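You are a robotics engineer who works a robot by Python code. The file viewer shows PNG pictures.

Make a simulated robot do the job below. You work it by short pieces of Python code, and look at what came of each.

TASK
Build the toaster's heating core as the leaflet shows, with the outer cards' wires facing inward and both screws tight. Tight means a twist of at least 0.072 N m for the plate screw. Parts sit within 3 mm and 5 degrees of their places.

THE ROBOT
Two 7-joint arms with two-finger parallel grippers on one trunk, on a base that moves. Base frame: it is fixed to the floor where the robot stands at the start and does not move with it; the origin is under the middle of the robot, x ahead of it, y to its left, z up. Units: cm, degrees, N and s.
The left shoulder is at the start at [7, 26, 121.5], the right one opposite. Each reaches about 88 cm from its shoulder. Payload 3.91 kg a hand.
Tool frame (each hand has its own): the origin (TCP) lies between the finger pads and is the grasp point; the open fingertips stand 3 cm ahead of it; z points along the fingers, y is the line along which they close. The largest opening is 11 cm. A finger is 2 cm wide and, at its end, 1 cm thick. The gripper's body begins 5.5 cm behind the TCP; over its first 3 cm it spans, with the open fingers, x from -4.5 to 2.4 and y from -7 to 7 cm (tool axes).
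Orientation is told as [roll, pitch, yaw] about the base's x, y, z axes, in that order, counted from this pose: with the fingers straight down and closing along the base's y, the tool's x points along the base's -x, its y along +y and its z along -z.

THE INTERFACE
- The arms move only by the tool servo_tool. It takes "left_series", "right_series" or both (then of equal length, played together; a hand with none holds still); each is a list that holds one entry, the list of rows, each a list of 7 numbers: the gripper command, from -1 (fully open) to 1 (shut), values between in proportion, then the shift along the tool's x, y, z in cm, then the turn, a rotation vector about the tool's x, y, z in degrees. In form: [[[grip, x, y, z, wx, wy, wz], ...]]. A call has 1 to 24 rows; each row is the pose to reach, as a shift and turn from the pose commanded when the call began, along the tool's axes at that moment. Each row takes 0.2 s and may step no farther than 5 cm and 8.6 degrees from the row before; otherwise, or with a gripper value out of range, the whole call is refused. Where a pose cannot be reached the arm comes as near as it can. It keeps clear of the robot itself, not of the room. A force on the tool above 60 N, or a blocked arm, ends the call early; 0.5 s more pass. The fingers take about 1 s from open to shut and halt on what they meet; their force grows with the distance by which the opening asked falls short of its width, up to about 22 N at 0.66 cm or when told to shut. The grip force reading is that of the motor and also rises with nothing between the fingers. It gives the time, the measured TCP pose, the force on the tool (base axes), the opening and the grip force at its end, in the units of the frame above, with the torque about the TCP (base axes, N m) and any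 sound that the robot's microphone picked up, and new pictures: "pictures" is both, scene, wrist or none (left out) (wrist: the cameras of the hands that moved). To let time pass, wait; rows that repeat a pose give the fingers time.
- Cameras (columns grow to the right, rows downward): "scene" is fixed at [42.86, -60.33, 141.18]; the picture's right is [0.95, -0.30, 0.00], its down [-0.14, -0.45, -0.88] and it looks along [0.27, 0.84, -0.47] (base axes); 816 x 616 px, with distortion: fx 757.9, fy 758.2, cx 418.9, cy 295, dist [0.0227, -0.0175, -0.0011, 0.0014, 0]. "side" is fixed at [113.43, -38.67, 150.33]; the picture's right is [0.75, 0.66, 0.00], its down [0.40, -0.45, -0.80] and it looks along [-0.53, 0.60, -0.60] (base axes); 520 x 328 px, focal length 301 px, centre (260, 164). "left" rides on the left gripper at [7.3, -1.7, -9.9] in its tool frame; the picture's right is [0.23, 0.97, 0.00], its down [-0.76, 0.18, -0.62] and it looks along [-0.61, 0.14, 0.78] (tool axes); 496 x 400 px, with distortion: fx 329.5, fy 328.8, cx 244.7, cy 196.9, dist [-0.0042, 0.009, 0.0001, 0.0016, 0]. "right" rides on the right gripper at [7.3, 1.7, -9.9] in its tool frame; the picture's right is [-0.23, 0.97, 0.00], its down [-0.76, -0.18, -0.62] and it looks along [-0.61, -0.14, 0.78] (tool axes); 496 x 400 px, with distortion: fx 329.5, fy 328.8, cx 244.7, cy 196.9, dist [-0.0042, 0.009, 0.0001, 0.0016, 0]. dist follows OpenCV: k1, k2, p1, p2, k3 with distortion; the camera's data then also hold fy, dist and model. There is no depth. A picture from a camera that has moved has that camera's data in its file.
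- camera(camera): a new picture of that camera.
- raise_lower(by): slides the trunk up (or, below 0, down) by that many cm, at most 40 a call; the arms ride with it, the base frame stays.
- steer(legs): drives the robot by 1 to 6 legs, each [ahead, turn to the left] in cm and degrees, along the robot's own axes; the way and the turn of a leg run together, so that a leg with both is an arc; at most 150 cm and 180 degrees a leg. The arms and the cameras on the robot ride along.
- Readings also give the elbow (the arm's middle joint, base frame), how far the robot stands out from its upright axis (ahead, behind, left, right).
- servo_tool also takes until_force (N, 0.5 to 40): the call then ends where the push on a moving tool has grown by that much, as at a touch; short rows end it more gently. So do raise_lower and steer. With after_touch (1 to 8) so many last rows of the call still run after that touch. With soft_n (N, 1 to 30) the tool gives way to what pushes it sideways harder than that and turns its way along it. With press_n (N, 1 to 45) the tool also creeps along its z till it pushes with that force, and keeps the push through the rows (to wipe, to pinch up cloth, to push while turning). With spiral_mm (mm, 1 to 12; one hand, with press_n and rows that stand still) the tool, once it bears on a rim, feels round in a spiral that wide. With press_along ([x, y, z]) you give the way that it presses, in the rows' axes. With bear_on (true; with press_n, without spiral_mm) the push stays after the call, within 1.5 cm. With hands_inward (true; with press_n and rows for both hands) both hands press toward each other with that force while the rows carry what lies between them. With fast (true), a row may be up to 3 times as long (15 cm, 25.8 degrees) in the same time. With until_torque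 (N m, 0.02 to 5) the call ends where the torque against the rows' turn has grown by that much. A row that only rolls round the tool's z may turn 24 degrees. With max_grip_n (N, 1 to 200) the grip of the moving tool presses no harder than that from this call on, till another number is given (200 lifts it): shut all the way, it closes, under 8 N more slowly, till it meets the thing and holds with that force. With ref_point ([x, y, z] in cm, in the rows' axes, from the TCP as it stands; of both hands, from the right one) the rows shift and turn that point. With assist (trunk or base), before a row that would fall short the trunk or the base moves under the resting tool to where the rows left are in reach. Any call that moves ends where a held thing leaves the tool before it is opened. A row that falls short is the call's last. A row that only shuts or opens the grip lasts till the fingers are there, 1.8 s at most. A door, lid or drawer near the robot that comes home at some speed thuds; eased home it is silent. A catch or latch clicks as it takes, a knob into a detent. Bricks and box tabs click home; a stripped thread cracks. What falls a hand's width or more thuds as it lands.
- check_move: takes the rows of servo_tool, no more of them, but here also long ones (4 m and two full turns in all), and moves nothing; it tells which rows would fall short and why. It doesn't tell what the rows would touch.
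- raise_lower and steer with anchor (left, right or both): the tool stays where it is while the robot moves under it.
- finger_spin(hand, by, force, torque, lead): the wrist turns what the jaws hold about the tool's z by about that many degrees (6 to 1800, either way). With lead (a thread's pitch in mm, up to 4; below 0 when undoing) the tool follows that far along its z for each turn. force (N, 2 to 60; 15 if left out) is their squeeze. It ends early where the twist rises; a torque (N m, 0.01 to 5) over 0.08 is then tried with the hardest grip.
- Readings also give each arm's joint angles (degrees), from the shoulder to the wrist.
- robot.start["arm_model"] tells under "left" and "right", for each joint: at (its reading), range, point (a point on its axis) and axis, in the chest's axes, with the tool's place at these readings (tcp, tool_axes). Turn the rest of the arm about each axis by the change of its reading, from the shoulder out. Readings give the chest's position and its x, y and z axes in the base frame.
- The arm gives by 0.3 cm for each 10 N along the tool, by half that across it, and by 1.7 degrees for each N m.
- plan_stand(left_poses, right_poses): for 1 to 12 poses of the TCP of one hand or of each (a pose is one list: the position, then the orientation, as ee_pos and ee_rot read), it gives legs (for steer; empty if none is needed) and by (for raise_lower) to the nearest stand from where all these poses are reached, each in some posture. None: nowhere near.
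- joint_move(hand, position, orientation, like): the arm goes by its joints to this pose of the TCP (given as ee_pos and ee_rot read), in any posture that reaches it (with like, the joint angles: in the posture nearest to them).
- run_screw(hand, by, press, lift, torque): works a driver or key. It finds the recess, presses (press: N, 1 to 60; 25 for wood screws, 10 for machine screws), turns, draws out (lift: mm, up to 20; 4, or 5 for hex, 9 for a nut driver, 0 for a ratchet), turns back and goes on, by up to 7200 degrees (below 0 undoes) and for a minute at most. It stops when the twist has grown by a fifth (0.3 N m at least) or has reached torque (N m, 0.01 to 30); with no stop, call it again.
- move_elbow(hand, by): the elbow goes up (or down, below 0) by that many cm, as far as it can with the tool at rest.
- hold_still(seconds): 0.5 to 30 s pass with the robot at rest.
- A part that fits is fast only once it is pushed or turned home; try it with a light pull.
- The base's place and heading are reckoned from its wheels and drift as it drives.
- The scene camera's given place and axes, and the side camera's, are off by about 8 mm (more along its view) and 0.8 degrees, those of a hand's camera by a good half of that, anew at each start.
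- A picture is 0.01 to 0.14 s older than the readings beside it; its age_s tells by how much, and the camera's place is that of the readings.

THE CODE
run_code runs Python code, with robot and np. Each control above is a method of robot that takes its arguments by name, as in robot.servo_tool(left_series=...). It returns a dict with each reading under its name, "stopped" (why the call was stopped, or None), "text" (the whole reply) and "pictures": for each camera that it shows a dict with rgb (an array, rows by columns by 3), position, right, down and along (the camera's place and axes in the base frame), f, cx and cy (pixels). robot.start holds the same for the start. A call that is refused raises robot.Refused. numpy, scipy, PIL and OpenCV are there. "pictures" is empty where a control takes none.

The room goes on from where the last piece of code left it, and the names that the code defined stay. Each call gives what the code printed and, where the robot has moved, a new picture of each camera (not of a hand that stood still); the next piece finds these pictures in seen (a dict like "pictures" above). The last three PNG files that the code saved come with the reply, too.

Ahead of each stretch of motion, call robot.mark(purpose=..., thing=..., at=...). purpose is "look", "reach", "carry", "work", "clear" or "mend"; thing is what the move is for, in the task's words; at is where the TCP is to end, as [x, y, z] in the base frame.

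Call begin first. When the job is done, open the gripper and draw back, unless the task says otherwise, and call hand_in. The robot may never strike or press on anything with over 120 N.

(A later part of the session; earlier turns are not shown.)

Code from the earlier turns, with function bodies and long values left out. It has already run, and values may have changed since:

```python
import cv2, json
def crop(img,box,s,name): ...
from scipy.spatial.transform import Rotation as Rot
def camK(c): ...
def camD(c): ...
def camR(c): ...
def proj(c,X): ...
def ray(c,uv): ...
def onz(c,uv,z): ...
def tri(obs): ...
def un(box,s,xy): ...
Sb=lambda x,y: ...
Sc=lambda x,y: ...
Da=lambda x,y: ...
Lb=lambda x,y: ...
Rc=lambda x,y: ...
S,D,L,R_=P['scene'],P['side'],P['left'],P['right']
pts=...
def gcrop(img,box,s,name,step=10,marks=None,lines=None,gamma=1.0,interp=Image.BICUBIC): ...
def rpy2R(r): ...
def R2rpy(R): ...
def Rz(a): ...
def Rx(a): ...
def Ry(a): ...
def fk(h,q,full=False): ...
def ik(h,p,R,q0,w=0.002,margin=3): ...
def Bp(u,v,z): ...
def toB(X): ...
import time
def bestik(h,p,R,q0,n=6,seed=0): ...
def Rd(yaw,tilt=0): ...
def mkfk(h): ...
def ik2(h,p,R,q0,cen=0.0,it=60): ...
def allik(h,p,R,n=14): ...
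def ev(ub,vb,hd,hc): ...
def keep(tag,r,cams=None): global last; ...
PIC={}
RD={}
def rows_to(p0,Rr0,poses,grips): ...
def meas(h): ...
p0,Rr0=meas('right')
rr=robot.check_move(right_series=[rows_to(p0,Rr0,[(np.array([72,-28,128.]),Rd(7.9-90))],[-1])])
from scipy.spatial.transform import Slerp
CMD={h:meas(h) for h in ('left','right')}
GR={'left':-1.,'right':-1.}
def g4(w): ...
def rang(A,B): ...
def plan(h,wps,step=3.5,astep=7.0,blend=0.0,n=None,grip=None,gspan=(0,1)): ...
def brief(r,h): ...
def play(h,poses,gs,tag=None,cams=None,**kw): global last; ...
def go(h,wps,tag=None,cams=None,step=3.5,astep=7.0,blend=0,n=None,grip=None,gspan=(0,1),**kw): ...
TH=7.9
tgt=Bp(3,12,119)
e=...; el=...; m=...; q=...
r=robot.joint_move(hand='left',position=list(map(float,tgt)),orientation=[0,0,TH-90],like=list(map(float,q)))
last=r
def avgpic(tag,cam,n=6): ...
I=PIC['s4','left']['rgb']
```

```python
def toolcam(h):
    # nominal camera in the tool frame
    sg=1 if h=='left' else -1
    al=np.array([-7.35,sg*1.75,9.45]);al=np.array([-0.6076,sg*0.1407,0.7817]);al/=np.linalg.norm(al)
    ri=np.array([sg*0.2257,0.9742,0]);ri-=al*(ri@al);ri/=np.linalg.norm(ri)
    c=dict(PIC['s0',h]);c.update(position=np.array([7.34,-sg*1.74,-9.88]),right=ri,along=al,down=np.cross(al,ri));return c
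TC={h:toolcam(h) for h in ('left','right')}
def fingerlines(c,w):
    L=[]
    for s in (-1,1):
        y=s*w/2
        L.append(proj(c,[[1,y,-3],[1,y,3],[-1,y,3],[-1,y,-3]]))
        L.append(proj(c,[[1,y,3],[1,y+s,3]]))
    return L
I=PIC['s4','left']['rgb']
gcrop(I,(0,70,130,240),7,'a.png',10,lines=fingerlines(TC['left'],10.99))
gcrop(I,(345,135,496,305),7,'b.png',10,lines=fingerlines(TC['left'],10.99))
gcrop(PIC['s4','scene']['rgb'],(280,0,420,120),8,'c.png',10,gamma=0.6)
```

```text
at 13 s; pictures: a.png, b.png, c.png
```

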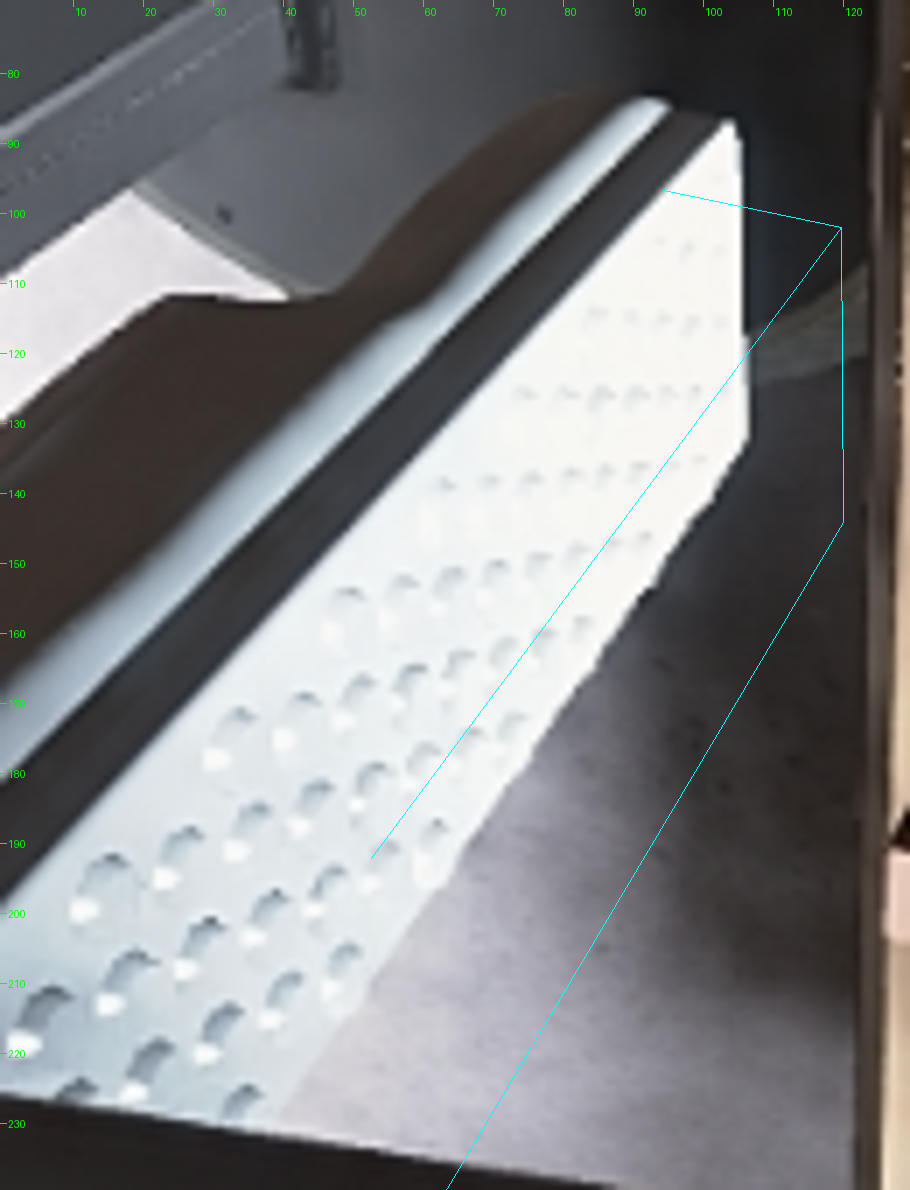

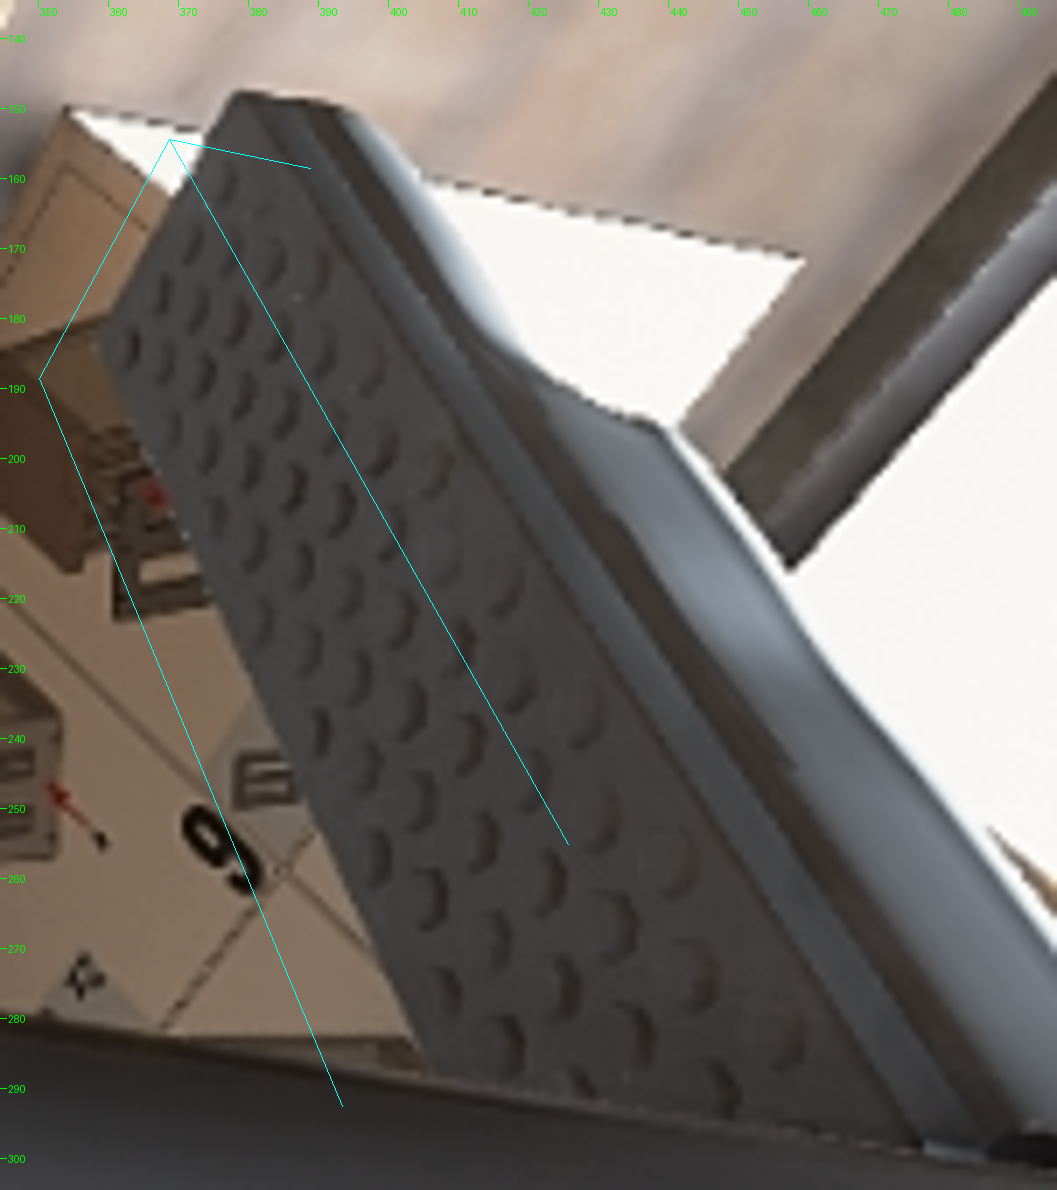

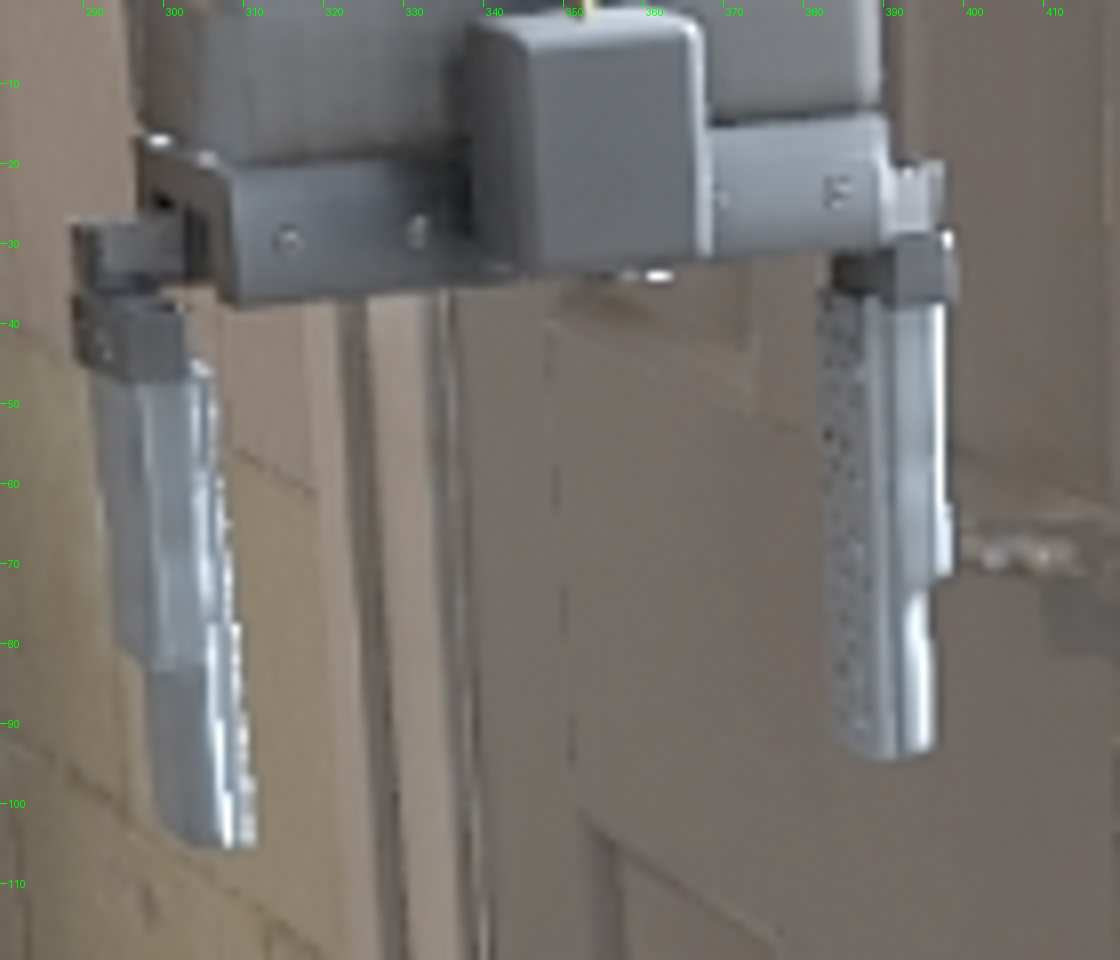

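```python
from scipy.ndimage import map_coordinates
PAR={}   # name -> [value, prior mean, prior sigma]
def par(n,v,s):
    if n not in PAR: PAR[n]=[v,v,s]
def V(): return {k:v[0] for k,v in PAR.items()}
for c,(st,sr) in dict(scene=(.9,.8),side=(.9,.8),left=(.6,.5),right=(.6,.5)).items():
    for i in range(3): par(f'{c}t{i}',0,st); par(f'{c}r{i}',0,sr)
for n,v,s in [('ox',0,.5),('oy',0,.5),('oa',0,.4),('bx',63.3,3),('by',27,3),('ba',7.9,3),('zb',84.4,2),('zt',97.7,2),('hw',6.1,1),('vi',7.3,1),('vo',9.2,1),('vh',8.1,1),('up',4.4,1),('hp',.5,.2),
   ('fx',1.0,.02),('fz',3.0,.04),('fg',0,.04),('lh',7.25,1),('lp',5,1),('lw',1.4,.5),('l1u',9.3,2),('l1v',.7,2),('l1a',0,5),('l2u',15.3,2),('l2v',-3,2),('l2a',0,5),
   ('pu',4,2),('pv',-27.6,2),('pa',0,5),('pz',85.2,1),('s1u',-1.4,2),('s1v',-14.2,2),('s2u',3.4,2),('s2v',-14.2,2),('sz',86,2)]: par(n,v,s)
def rod(v): return cv2.Rodrigues(np.radians(np.array(v,float)))[0]
def rz(a):
    a=np.radians(a);c,s=np.cos(a),np.sin(a);return np.array([[c,-s,0],[s,c,0],[0,0,1.]])
_tp={}
def toolpose0(tag,h):
    if (tag,h) not in _tp:
        p=np.array(RD[tag][h+'_ee_pos']);R=rpy2R(RD[tag][h+'_ee_rot'])
        if (tag,h) in PIC:
            c=PIC[tag,h];R2=camR(c)@camR(TC[h]).T
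            Rm=Rot.from_matrix([R,R2]).mean().as_matrix()
            p2=c['position']-Rm@TC[h]['position']; p=(p+p2)/2;R=Rm
        _tp[tag,h]=(p,R)
    return _tp[tag,h]
def toolpose(v,tag,h):
    p,R=toolpose0(tag,h);k=f'{tag}{h}'
    if k+'t0' in v:
        p=p+[v[k+'t0'],v[k+'t1'],v[k+'t2']];R=rod([v[k+'r0'],v[k+'r1'],v[k+'r2']])@R
    if tag in('s0','s1'):
        A=rz(v['oa']);p=A@(p-[22,1.5,0])+[22+v['ox'],1.5+v['oy'],0];R=A@R
    return p,R
def usepose(tag,h):
    for i in range(3): par(f'{tag}{h}t{i}',0,.04);par(f'{tag}{h}r{i}',0,.06)
_cr={}
def getcam(v,tag,cam):
    if cam not in _cr:
        c=TC[cam] if cam in TC else PIC['s0',cam]; _cr[cam]=(np.array(c['position']),camR(c),c)
    p,R,c=_cr[cam]
    p=p+R@[v[cam+'t0'],v[cam+'t1'],v[cam+'t2']];R=R@rod([v[cam+'r0'],v[cam+'r1'],v[cam+'r2']])
    if cam in TC and tag!='tool':
        tp,tR=toolpose(v,tag,cam);p=tp+tR@p;R=tR@R
    d={k:c[k] for k in('f','cx','cy','fy','dist') if k in c}
    d.update(position=p,right=R[:,0],down=R[:,1],along=R[:,2],R=R);return d
_camR=camR
def camR(c): return c['R'] if 'R' in c else _camR(c)
def W(v,u_,v_,z): return np.array([v['bx'],v['by'],0])+rz(v['ba'])@[u_,v_,z]
def Wl(v,i,a,z,t=0): return W(v,*(np.array([v[f'l{i}u'],v[f'l{i}v'],0])+rz(v[f'l{i}a'])@[t,a,v['zb']+z]))
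def Wp(v,a,b,z=0): return W(v,*(np.array([v['pu'],v['pv'],0])+rz(v['pa'])@[a,b,v['pz']+z]))
def Wt(v,tag,h,x):
    p,R=toolpose(v,tag,h);return p+R@np.array(x,float)
OBS=[]  # (name, tag, cam, kind, fn, uv, sigma)
def pt(name,tag,cam,fn,uv,sg=0.5):
    global OBS
    if cam in TC and tag!='tool': usepose(tag,cam)
    OBS=[o for o in OBS if o[:3]!=(name,tag,cam)]
    OBS.append((name,tag,cam,'p',fn,np.array(uv,float),sg))
def undist(cam,uvs):
    c=PIC['s0',cam]
    return cv2.undistortPoints(np.array(uvs,float).reshape(-1,1,2),camK(c),camD(c)).reshape(-1,2)
def ln(name,tag,cam,fn,uvs,sg=0.4):
    global OBS
    if cam in TC and tag!='tool': usepose(tag,cam)
    OBS=[o for o in OBS if o[:3]!=(name,tag,cam)]
    OBS.append((name,tag,cam,'l',fn,undist(cam,uvs),sg))
def resid(v,obs=None):
    cs={};out=[]
    for name,tag,cam,kind,fn,uv,sg in (OBS if obs is None else obs):
        if kind=='x': out.append(np.atleast_1d(fn(v))/sg);continue
        key=(tag if cam in TC else '',cam)
        if key not in cs: cs[key]=getcam(v,tag,cam)
        c=cs[key]
        if kind=='p': out.append((proj(c,fn(v))[0]-uv)/sg)
        else:
            A,B=fn(v);a=(A-c['position'])@c['R'];b=(B-c['position'])@c['R'];n=np.cross(a,b);n=n/np.hypot(n[0],n[1])
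            out.append((uv@n[:2]+n[2])*c['f']/sg)
    return out
class Rec(dict):
    def __getitem__(s,k): s.used.add(k); return dict.__getitem__(s,k)
def solve(free=None,it=6,show=2.0):
    global SIG,COV,NAMES
    v=V();deps=[]
    for o in OBS:
        rv=Rec(v);rv.used=set();resid(rv,[o]);deps.append(rv.used)
    names=[n for n in PAR if (free is None or n in free) and any(n in d for d in deps)]
    act=[i for i,d in enumerate(deps) if d&set(names)]
    for k in range(it):
        r0=resid(v,[OBS[i] for i in act]);off=np.r_[0,np.cumsum([len(x) for x in r0])];r=np.concatenate(r0)
        J=np.zeros((len(r),len(names)))
        for j,n in enumerate(names):
            idx=[a for a,i in enumerate(act) if n in deps[i]];v2=dict(v);v2[n]+=1e-4
            for a,x in zip(idx,resid(v2,[OBS[act[a]] for a in idx])): J[off[a]:off[a+1],j]=(x-r0[a])/1e-4
        w=1/np.sqrt(1+(r/2)**2) if k>=min(2,it-2) else np.ones_like(r)
        ps=np.array([PAR[n][2] for n in names]);pr=np.array([v[n]-PAR[n][1] for n in names])
        H=J.T@(J*w[:,None])+np.diag(1/ps**2);g=J.T@(r*w)+pr/ps**2
        dx=-np.linalg.solve(H,g)
        for n,d in zip(names,dx): v[n]+=d
        if np.abs(dx).max()<2e-3 and k>=2:break
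    for n in names: PAR[n][0]=v[n]
    COV=np.linalg.inv(H);NAMES=names;SIG=dict(zip(names,np.sqrt(np.diag(COV))))
    r0=resid(v,[OBS[i] for i in act]);print('rms',np.sqrt(np.mean(np.concatenate(r0)**2)).round(2),len(r))
    for i,x in zip(act,r0):
        if np.abs(x).max()>show: print('  big',OBS[i][:3],(x*OBS[i][6]).round(2))
def showp(ns): print('  '.join(f'{n}={PAR[n][0]:.2f}±{SIG.get(n,0):.2f}' for n in (ns.split() if isinstance(ns,str) else ns)))
def corner(su,sv,k): return lambda v:W(v,su*v['hw'],sv*v[k],v['zt'])
def hole(sv): return lambda v:W(v,0,sv*v['vh'],v['zt'])
def pin(su,sv,f=1): return lambda v:W(v,su*v['up'],sv*v['vh'],v['zt']+f*v['hp'])
def liftp(i,s,k): return lambda v:Wl(v,i,s*(v['lh']-(v['lw'] if k=='ti' else 0)),0 if k=='b' else v['lp'])
A_=lambda x,y:un((120,25),9,(x,y));B_=lambda x,y:un((118,130),11,(x,y));C_=lambda x,y:un((240,40),7,(x,y));E_=lambda x,y:un((430,265),10,(x,y))
for n,f,uv in [('c-+o',corner(-1,1,'vo'),A_(112,114)),('c++o',corner(1,1,'vo'),A_(1404,432)),('c-+i',corner(-1,1,'vi'),A_(92,315)),('c++i',corner(1,1,'vi'),A_(1357,620)),('h+',hole(1),A_(764,381)),
  ('c--i',corner(-1,-1,'vi'),B_(100,673)),('c+-i',corner(1,-1,'vi'),B_(1288,885)),('c--o',corner(-1,-1,'vo'),B_(91,813)),('c+-o',corner(1,-1,'vo'),B_(1249,1023)),('h-',hole(-1),B_(699,854)),
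  ('p-+',pin(-1,1,.5),A_(302,277)),('p++',pin(1,1,.5),A_(1187,492)),('p--',pin(-1,-1,.5),B_(281,797)),('p+-',pin(1,-1,.5),B_(1087,942)),
  ('l1+b',liftp(1,1,'b'),C_(319,55)),('l1+to',liftp(1,1,'to'),C_(353,133)),('l1+ti',liftp(1,1,'ti'),C_(326,213)),('l1-to',liftp(1,-1,'to'),C_(115,882)),('l1-ti',liftp(1,-1,'ti'),C_(130,828)),
  ('l2+b',liftp(2,1,'b'),C_(559,343)),('l2+to',liftp(2,1,'to'),C_(612,444)),('l2+ti',liftp(2,1,'ti'),C_(582,511)),('l2-to',liftp(2,-1,'to'),C_(333,1085)),('l2-ti',liftp(2,-1,'ti'),C_(353,1040))]:
    pt(n,'s4','left',f,uv,0.3 if n[0] in 'h' else .5)
for n,f,uv in [('c--o',corner(-1,-1,'vo'),Sb(440,594)),('c+-o',corner(1,-1,'vo'),Sb(830,500)),('c--i',corner(-1,-1,'vi'),Sb(415,565)),('h-',hole(-1),Sb(627,531)),('c-+o',corner(-1,1,'vo'),Sb(240,347)),('c++o',corner(1,1,'vo'),Sb(592,279)),('h+',hole(1),Sb(427,322)),
  ('l2+to',liftp(2,1,'to'),E_(243,172)),('l2+ti',liftp(2,1,'ti'),E_(283,208)),('l2-ti',liftp(2,-1,'ti'),E_(706,595)),('l2-to',liftp(2,-1,'to'),E_(755,643)),('l2-b',liftp(2,-1,'b'),E_(741,948)),('l1-to',liftp(1,-1,'to'),E_(220,607)),('l1-b',liftp(1,-1,'b'),E_(215,912))]:
    pt(n,'s0','scene',f,uv,0.3 if n[0] in 'h' else .6)
def fing(sx,sy,w,z=None): return lambda v:np.array([sx*v['fx'],sy*(w/2+v['fg']),v['fz'] if z is None else z])
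for n,f,uv in [('f+-',fing(1,-1,10.99),(104.4,86.2)),('f--',fing(-1,-1,10.99),(106.6,132.5)),('f++',fing(1,1,10.99),(378.2,147.4)),('f-+',fing(-1,1,10.99),(358.2,183.6))]: pt(n,'tool','left',f,uv,.5)
def ph(su,sv): return lambda v:Wp(v,su*v['up'],sv*v['vh'])
cam2={id(S):'scene',id(D):'side',id(L):'left',id(R_):'right'}
for k,f in [('plate hole near -y',ph(-1,-1)),('plate hole mid -y',ph(0,-1)),('plate hole far -y',ph(1,-1)),('plate hole near +y',ph(-1,1)),('plate hole mid +y',ph(0,1)),('plate hole far +y',ph(1,1)),
   ('screw1',lambda v:W(v,v['s1u'],v['s1v'],v['sz'])),('screw2',lambda v:W(v,v['s2u'],v['s2v'],v['sz'])),('wall+y hole',hole(1))]:
    for c,uv in pts[k]:
        if not(k=='wall+y hole' and c is S): pt(k,'s0',cam2[id(c)],f,uv,.5)
G_=lambda x,y:un((0,0),5,(x,y));H_=lambda x,y:un((100,0),4,(x,y))
for n,f,uv in [('h+',hole(1),G_(374,192)),('p++',pin(1,1,.5),G_(385,365)),('l1+b',liftp(1,1,'b'),G_(560,372)),('l1+to',liftp(1,1,'to'),G_(510,420)),('l1-to',liftp(1,-1,'to'),G_(27,313))]: pt(n,'s2','left',f,uv,.5)
for n,f,uv in [('ph+-',ph(1,-1),H_(163,290)),('ph0-',ph(0,-1),H_(122,175)),('ph++',ph(1,1),H_(583,209)),('ph0+',ph(0,1),H_(561,82)),('s2',lambda v:W(v,v['s2u'],v['s2v'],v['sz']),H_(686,39)),('c+-o',corner(1,-1,'vo'),H_(888,179)),('l2-to',liftp(2,-1,'to'),H_(859,355)),('l2+to',liftp(2,1,'to'),H_(1270,273)),('l1+to',liftp(1,1,'to'),H_(1413,61))]: pt(n,'s2','right',f,uv,.6)
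t0=time.time();solve(it=8);print(time.time()-t0)
showp([n for n in PAR if not(n[0]=='s' and n[1] in '0124' and len(n)>4)])
```

```text
rms 0.89 158
  big ('c++o', 's0', 'scene') [-1.24 -0.5 ]
  big ('plate hole near -y', 's0', 'scene') [-0.37 -2.34]
  big ('plate hole far -y', 's0', 'scene') [0.2  1.53]
  big ('plate hole near +y', 's0', 'scene') [-0.64 -2.5 ]
  big ('plate hole far +y', 's0', 'right') [-0.37 -1.09]
0.5042974948883057
scenet0=-0.02±0.31  scener0=-0.40±0.16  scenet1=-0.44±0.34  scener1=-0.19±0.17  scenet2=0.26±0.49  scener2=0.81±0.15  sidet0=0.15±0.68  sider0=-0.24±0.43  sidet1=0.35±0.70  sider1=-0.22±0.41  sidet2=-0.40±0.58  sider2=0.32±0.45  leftt0=-0.02±0.04  leftr0=0.15±0.12  leftt1=0.25±0.04  leftr1=0.38±0.12  leftt2=1.25±0.09  leftr2=-0.27±0.08  rightt0=-0.13±0.26  rightr0=0.26±0.25  rightt1=0.36±0.25  rightr1=-0.19±0.24  rightt2=0.53±0.19  rightr2=-0.52±0.18  ox=0.39±0.14  oy=0.05±0.15  oa=-0.00±0.18  bx=63.37±0.06  by=26.87±0.10  ba=7.65±0.14  zb=83.89±0.27  zt=97.32±0.19  hw=6.50±0.04  vi=7.63±0.05  vo=9.60±0.05  vh=8.62±0.04  up=4.48±0.03  hp=0.53±0.10  fx=0.97±0.01  fz=2.99±0.04  fg=0.02±0.03  lh=7.48±0.04  lp=4.90±0.08  lw=1.30±0.04  l1u=9.03±0.06  l1v=1.56±0.04  l1a=0.16±0.20  l2u=15.10±0.09  l2v=-2.40±0.04  l2a=-0.72±0.21  pu=3.62±0.09  pv=-27.85±0.14  pa=-2.06±0.17  pz=84.75±0.27  s1u=-1.59±0.08  s1v=-14.53±0.11  s2u=3.35±0.08  s2v=-14.55±0.11  sz=85.87±0.27
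at 13 s; pictures: none, as the robot has not moved
```

```python
def onplane(c,uv,p0,n):
    o,d=ray(c,uv); return o+d*((p0-o)@n)/(d@n)
def Bv(X,v=None):
    v=v or V(); return rz(-v['ba'])@(np.array(X)-[v['bx'],v['by'],0])
toB=Bv
v=V();cs=getcam(v,'s0','scene');tp,tR=toolpose(v,'s0','right')
for n,xy,y in [('cam out',(82,287),.6),('cam low',(172,375),.6),('cam in',(245,315),.6),('cam top',(155,215),.6),('box low',(884,535),-1.3),('box top',(865,355),-1.3),('ring',(793,225),0),('ring',(787,310),0),('tip',(695,1066),-6.5),('tip',(797,1055),-6.3),('body',(560,652),-5.2),('body',(806,628),-5.2)]:
    print(n,tR.T@(onplane(cs,un((60,0),4,xy),tp+tR@[0,y,0],tR[:,1])-tp))
n2=rz(v['ba']+v['l2a'])[:,0]
for xy in [(690,808),(279,418),(668,880)]: print('bar',Bv(onplane(cs,E_(*xy),Wl(v,2,0,0),n2))-[0,0,v['zb']])
cl=getcam(v,'s4','left')
for xy in [(474,440),(297,895),(545,505),(382,890)]: print('tooth',[ (Bv(onz(cl,C_(*xy),v['zb']+h))-[v['l2u'],v['l2v'],v['zb']]) for h in (0.2,)])
for xy in [(606,880),(608,898),(236,515),(262,538),(630,906)]: print('tooth scene',Bv(onplane(cs,E_(*xy),Wl(v,2,0,0,-1.0),n2))-[0,0,v['zb']])
# slots on the -v wall
for xy in [(140,625),(180,630),(252,648),(305,655),(385,672),(432,678),(503,695),(548,700),(620,718),(672,725),(748,744),(800,750),(875,765),(920,770),(990,788),(1035,793),(1103,808),(1155,814),(1226,830),(1262,835)]:
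    print(Bv(onz(cl,B_(*xy),v['zt']))[:2],end=' ')
```

```text
cam out [  9.653   0.6   -11.634]
cam low [ 8.436  0.6   -9.909]
cam in [  6.933   0.6   -10.907]
cam top [  8.135   0.6   -12.82 ]
box low [-4.362 -1.3   -6.046]
box top [-4.359 -1.3   -9.638]
ring [ -3.392  -0.    -11.929]
ring [ -3.088  -0.    -10.328]
tip [ 1.031 -6.5    2.565]
tip [-0.964 -6.3    2.745]
body [ 2.3   -5.2   -5.625]
body [-2.235 -5.2   -5.574]
bar [15.024 -8.406  1.412]
bar [15.177  3.858  1.292]
bar [15.03  -7.906 -0.055]
tooth [array([-0.9  ,  5.317,  0.2  ])]
tooth [array([-0.98 , -5.828,  0.2  ])]
tooth [array([0.981, 4.364, 0.2  ])]
tooth [array([ 0.855, -5.242,  0.2  ])]
tooth scene [14.03 -7.91  0.24]
tooth scene [14.029 -7.981 -0.013]
tooth scene [14.17   3.306  0.161]
tooth scene [14.159  2.456  0.213]
tooth scene [14.021 -8.578  0.208]
[-6.108 -6.83 ] [-5.694 -6.798] [-4.942 -6.862] [-4.389 -6.824] [-3.545 -6.854] [-3.051 -6.818] [-2.292 -6.871] [-1.816 -6.825] [-1.037 -6.89 ] [-0.48  -6.855] [ 0.352 -6.924] [ 0.912 -6.874] [ 1.736 -6.89 ] [ 2.224 -6.844] [ 3.01  -6.915] [ 3.502 -6.869] [ 4.267 -6.904] [ 4.84  -6.853] [ 5.649 -6.894] [ 6.052 -6.871]
at 13 s; pictures: none, as the robot has not moved
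```

```python
def Bp(u,v_,z): return W(V(),u,v_,z)
def RB(tilt=0,yaw=0): return Rd(PAR['ba'][0]-90+yaw,tilt)
v=V()
CMD['left']=toolpose(v,'s4','left')
Rg=RB(10,v['l1a'])
tip=Wl(v,1,1.2,0.6)
pg=tip-Rg[:,2]*3
robot.mark(purpose='reach',thing='lift',at=list(map(float,pg)))
r=go('left',[(pg+[0,0,17],Rg),(pg+[0,0,4.0],Rg)],blend=1.5,grip=g4(2.6),gspan=(0,.7),tag='s5',step=3)
print(toB(pg))
```

```text
t=16.1 left B=[ 8.896  2.325 91.5  ] rot=[-0.1, 10.3, -82.3] F=[0.3, 0.0, 0.7] T=[0.01, 0.0, -0.01] w=2.64 gf=0.0 q=[88.8, 15.9, -124.7, 85.8, -64.8, -2.0, 70.8] chestz=133.43 stopped=None ["left joints allow a turn about the tool's z of: [250.0, -110.0]"]
[ 9.028  2.235 87.444]
at 16 s; pictures: scene, left, side
```

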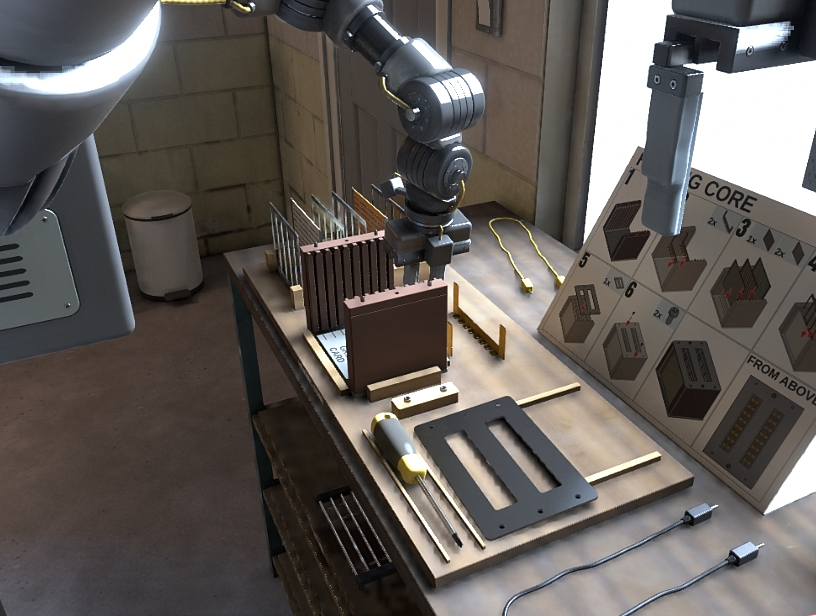

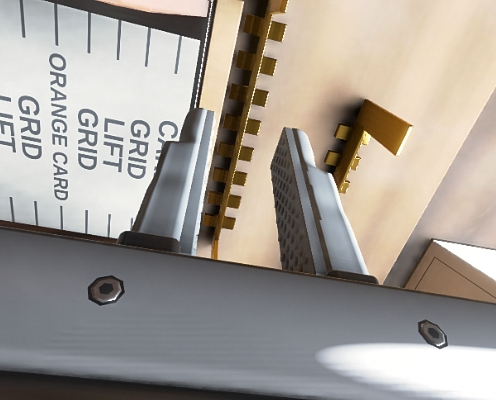

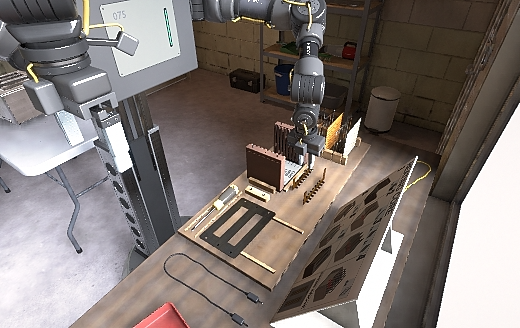

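```python
def lift_lines(v,i):
    L=[];lh,lw,lp=v['lh'],v['lw'],v['lp']
    L.append([Wl(v,i,a,z) for a,z in [(-lh,0),(-lh,lp),(-lh+lw,lp),(-lh+lw,1.35),(lh-lw,1.35),(lh-lw,lp),(lh,lp),(lh,0),(-lh,0)]])
    return L
def frame_lines(v):
    L=[]
    for s in(-1,1):
        L.append([W(v,a*v['hw'],s*v[k],v['zt']) for a,k in[(-1,'vi'),(1,'vi'),(1,'vo'),(-1,'vo'),(-1,'vi')]])
    for k in range(-4,5): L.append([W(v,1.3*k,-7,v['zb']+.4),W(v,1.3*k,7,v['zb']+.4)])
    return L
def dens(l,n=6):
    l=np.array(l);return np.concatenate([np.linspace(l[i],l[i+1],n) for i in range(len(l)-1)])
def pl(c,L):
    out=[]
    for l in L:
        X=dens(l);z=(X-c['position'])@camR(c)[:,2]
        if (z>1).sum()>1: out.append(proj(c,X[z>1]))
    return out
avgpic('s5','left',3)
v=V();c=getcam(v,'s5','left');I=PIC['s5','left']['rgb']
gcrop(I,(0,0,440,270),3,'a.png',20,lines=pl(c,lift_lines(v,1)+lift_lines(v,2)+frame_lines(v))+fingerlines(getcam(v,'tool','left'),2.64))
gcrop(I,(180,0,320,150),8,'b.png',10)
gcrop(I,(180,85,430,265),6,'c.png',10)
```

```text
at 16 s; pictures: a.png, b.png, c.png
```

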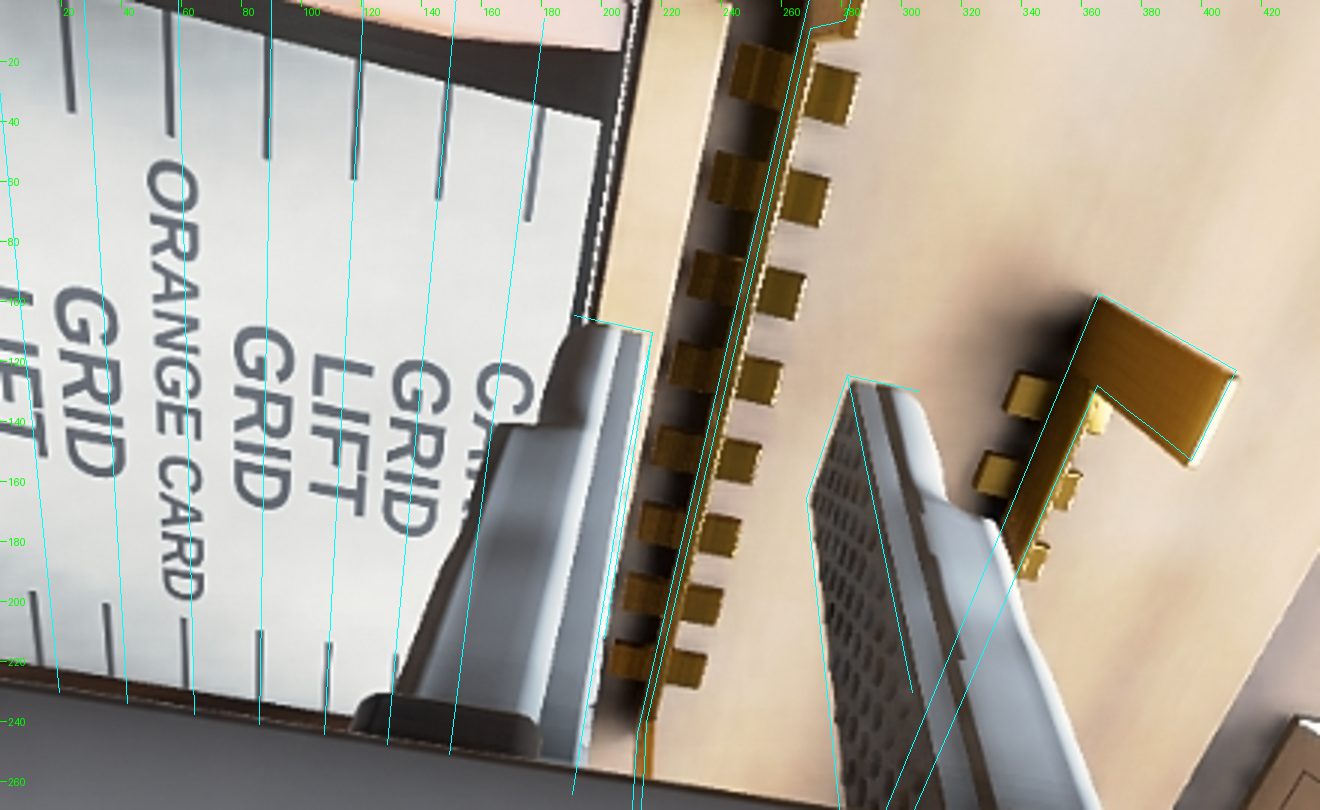

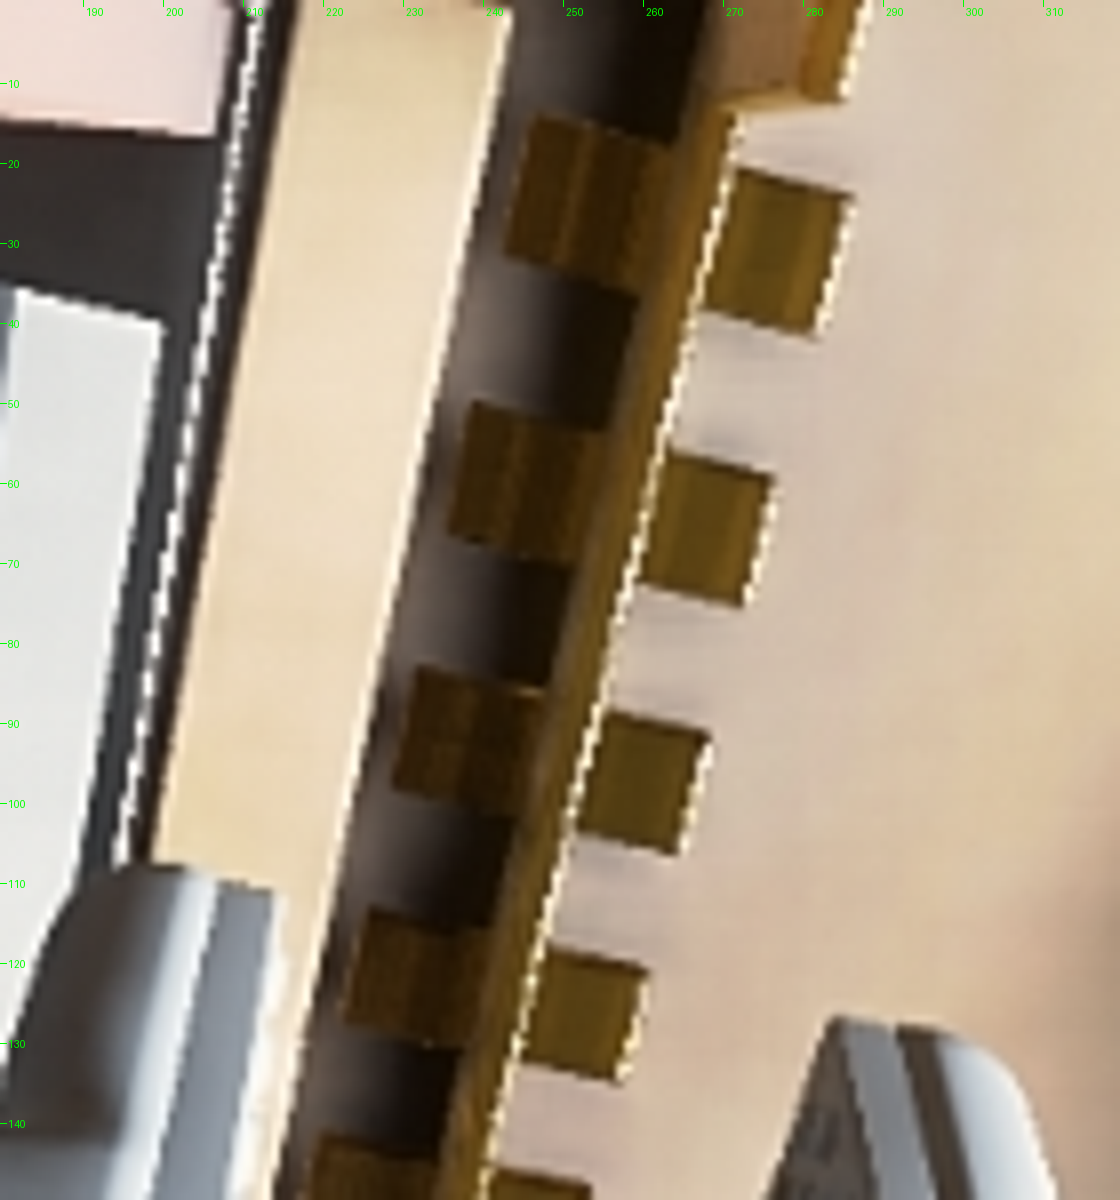

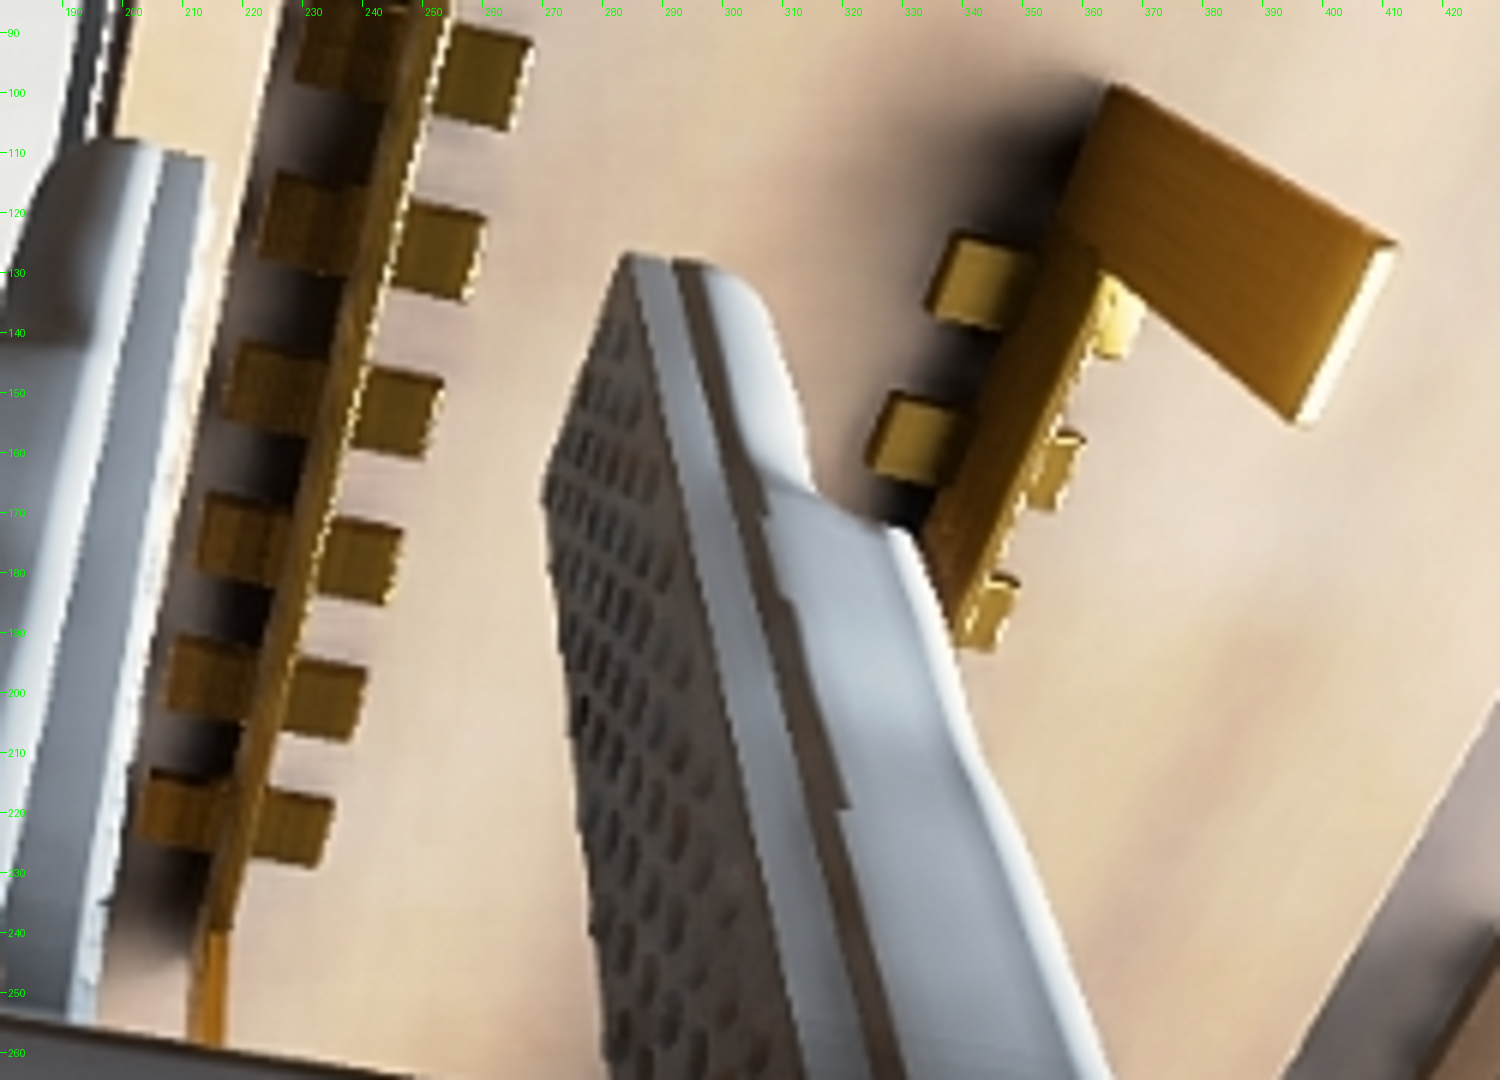

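```python
def samp(I,P): return np.stack([map_coordinates(I[...,k].astype(float),[P[:,1],P[:,0]],order=3,mode='nearest') for k in range(3)],1)
_SP={}
def spl(tag,cam):
    from scipy.ndimage import spline_filter
    I=PIC[tag,cam]['rgb']
    if (tag,cam) not in _SP or _SP[tag,cam][0] is not I: _SP[tag,cam]=(I,[spline_filter(I[...,k].astype(float)) for k in range(3)])
    F=_SP[tag,cam][1]
    return lambda P:np.stack([map_coordinates(f,[P[:,1],P[:,0]],order=3,prefilter=False,mode='nearest') for f in F],1)
def edge(name,tag,cam,fn,t0=.08,t1=.92,n=5,mode='edge',rad=2.5,sg=.35,add=True,ptag=None,verbose=False):
    v=V();c=getcam(v,tag,cam);A,B=fn(v);sp=spl(ptag or tag,cam);out=[];offs=[]
    ts=np.linspace(t0,t1,n+1);s=np.arange(-rad-1,rad+1.01,.1)
    for a,b in zip(ts[:-1],ts[1:]):
        Pq=proj(c,[A+(B-A)*t for t in np.linspace(a,b,9)]);d=Pq[-1]-Pq[0];d/=np.linalg.norm(d);nr=np.array([-d[1],d[0]])
        pr=np.mean([sp(p+s[:,None]*nr) for p in Pq],0)
        if mode=='edge': g=np.linalg.norm(pr[15:]-pr[5:-10],axis=1)[:len(s)-15];g=np.linalg.norm(pr[10:]-pr[:-10],axis=1);ss=s[5:-5]
        else:
            y=pr.sum(1)*(-1 if mode=='dark' else 1);g=y-np.percentile(y,15);ss=s
        m=np.abs(ss)<=rad;i=np.argmax(np.where(m,g,-1e9));th=g[i]*.55;lo=i;hi=i
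        while lo>0 and g[lo-1]>th:lo-=1
        while hi<len(g)-1 and g[hi+1]>th:hi+=1
        w=g[lo:hi+1]-th;o=(ss[lo:hi+1]*w).sum()/w.sum();out.append(Pq[4]+o*nr);offs.append(o)
    if verbose: print(name,tag,cam,np.round(offs,2))
    if add: ln(name,tag,cam,fn,out,sg)
    return np.array(out)
par('zf',.4,.15);par('pitch',1.3,.02);par('tp',1.6,.1);par('tw',.8,.1);par('ts',1.0,.1);par('tz',.22,.06)
def tick(k,a,b): return lambda v:(W(v,v['pitch']*k,a,v['zb']+v['zf']),W(v,v['pitch']*k,b,v['zb']+v['zf']))
for k in range(-1,5): edge(f'tick+{k}','s5','left',tick(k,5.0,6.0),n=1,mode='dark',rad=7,verbose=True)
for k in range(-2,2): edge(f'tick-{k}','s5','left',tick(k,-5.0,-5.9),n=1,mode='dark',rad=3,verbose=True)
for k in range(-3,5): edge(f'tick-{k}','s4','left',tick(k,-5.0,-5.9),n=1,mode='dark',rad=2,verbose=True)
Bb=lambda x,y:un((180,0),8,(x,y));Cc=lambda x,y:un((180,85),6,(x,y))
def tooth(i,k,e,s): return lambda v:Wl(v,i,(k-3.5)*v['tp']+e*v['tw']/2,v['tz'],s*v['ts'])
T={(7,1):(Bb(857,196),Bb(818,339)),(6,1):(Bb(778,478),Bb(745,607)),(5,1):(Bb(713,736),Bb(680,857)),(4,1):(Bb(651,970),Bb(622,1083)),(3,1):(Cc(445,379),Cc(422,459)),(2,1):(Cc(404,529),Cc(385,606)),(1,1):(Cc(367,668),Cc(349,743)),(0,1):(Cc(334,799),Cc(318,869)),
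(7,-1):(Bb(531,114),Bb(502,256)),(6,-1):(Bb(473,401),Bb(447,537)),(5,-1):(Bb(416,665),Bb(392,787)),(4,-1):(Bb(370,908),Bb(346,1018)),(3,-1):(Cc(241,341),Cc(222,418)),(2,-1):(Cc(207,492),Cc(192,568)),(1,-1):(Cc(178,634),Cc(163,706)),(0,-1):(Cc(150,769),Cc(136,838))}
for (k,s),(a,b) in T.items():
    pt(f't{k}{s}a','s5','left',tooth(1,k,1,s),a,.6);pt(f't{k}{s}b','s5','left',tooth(1,k,-1,s),b,.6)
pt('l2+b','s5','left',liftp(2,1,'b'),Cc(1119,85),.6);pt('l2+to','s5','left',liftp(2,1,'to'),Cc(1389,242));pt('l2+ti','s5','left',liftp(2,1,'ti'),Cc(1301,425))
pt('l1+ti','s5','left',liftp(1,1,'ti'),Bb(822,100),.8)
par('dw5',0,.06)
def fing2(sx,sy,w,dn): return lambda v:np.array([sx*v['fx'],sy*(w/2+v['fg']+v[dn]/2),v['fz']])
pt('g+-','tool','left',fing2(1,-1,2.64,'dw5'),Cc(207,157),.7);pt('g++','tool','left',fing2(1,1,2.64,'dw5'),Cc(626,252),.7);pt('g-+','tool','left',fing2(-1,1,2.64,'dw5'),Cc(541,487),.7)
# wall edges
def wl(su0,su1,sv0,k0,sv1,k1): return lambda v:(corner(su0,sv0,k0)(v),corner(su1,sv1,k1)(v))
for tag,cam in(('s4','left'),('s4','scene')):
    edge('w+o',tag,cam,wl(-1,1,1,'vo',1,'vo'),rad=1.5,verbose=True);edge('w-o',tag,cam,wl(-1,1,-1,'vo',-1,'vo'),rad=1.5,verbose=True)
solve()
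showp('leftt0 leftt1 leftt2 leftr0 leftr1 leftr2 bx by ba zb zt zf hw vi vo vh up hp fx fz fg dw5 lh lp lw l1u l1v l1a l2u l2v l2a pitch tp tw ts tz')
v=V();print(Bv(toolpose(v,'s5','left')[0]),R2rpy(toolpose(v,'s5','left')[1]))
```

```text
tick+-1 s5 left [-6.9]
tick+0 s5 left [-3.98]
tick+1 s5 left [-1.02]
tick+2 s5 left [-0.33]
tick+3 s5 left [0.1]
tick+4 s5 left [2.87]
tick--2 s5 left [-2.51]
tick--1 s5 left [1.41]
tick-0 s5 left [2.78]
tick-1 s5 left [0.61]
tick--3 s4 left [1.26]
tick--2 s4 left [1.18]
tick--1 s4 left [1.24]
tick-0 s4 left [0.46]
tick-1 s4 left [-0.26]
tick-2 s4 left [-0.23]
tick-3 s4 left [-0.16]
tick-4 s4 left [-0.88]
w+o s4 left [ 0.07  0.09 -0.01 -0.01 -0.03]
w-o s4 left [ 0.39  0.26  0.21  0.13 -0.11]
w+o s4 scene [-0.18 -0.17 -0.16 -0.06 -0.01]
w-o s4 scene [0.1  0.12 0.16 0.19 0.21]
rms 1.41 274
  big ('c-+o', 's4', 'left') [-1.32 -0.39]
  big ('c++o', 's0', 'scene') [-1.36 -0.53]
  big ('plate hole near -y', 's0', 'scene') [-0.35 -2.32]
  big ('plate hole far -y', 's0', 'scene') [0.16 1.64]
  big ('plate hole near +y', 's0', 'scene') [-0.63 -2.59]
  big ('plate hole far +y', 's0', 'right') [-0.37 -1.11]
  big ('tick+-1', 's5', 'left') [-2.21]
  big ('tick+0', 's5', 'left') [-0.77]
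  big ('tick+1', 's5', 'left') [0.79]
  big ('tick+3', 's5', 'left') [-0.74]
  big ('tick+4', 's5', 'left') [0.79]
  big ('tick--2', 's5', 'left') [-5.98]
  big ('tick--1', 's5', 'left') [-1.03]
  big ('tick-0', 's5', 'left') [1.34]
leftt0=-0.02±0.02  leftt1=0.21±0.03  leftt2=1.13±0.08  leftr0=-0.06±0.08  leftr1=0.39±0.08  leftr2=-0.21±0.08  bx=63.40±0.04  by=26.84±0.05  ba=7.71±0.11  zb=83.95±0.13  zt=97.39±0.11  zf=0.73±0.09  hw=6.52±0.02  vi=7.66±0.04  vo=9.64±0.03  vh=8.64±0.02  up=4.49±0.02  hp=0.51±0.09  fx=0.98±0.01  fz=3.00±0.04  fg=0.07±0.03  dw5=0.04±0.04  lh=7.49±0.03  lp=4.90±0.05  lw=1.33±0.02  l1u=9.08±0.03  l1v=1.54±0.03  l1a=-0.05±0.10  l2u=15.15±0.05  l2v=-2.43±0.03  l2a=-0.70±0.20  pitch=1.33±0.01  tp=1.58±0.01  tw=0.80±0.01  ts=0.97±0.01  tz=0.18±0.05
[ 8.925  2.345 91.356] [ -0.118  10.238 -82.277]
at 16 s; pictures: none, as the robot has not moved
```

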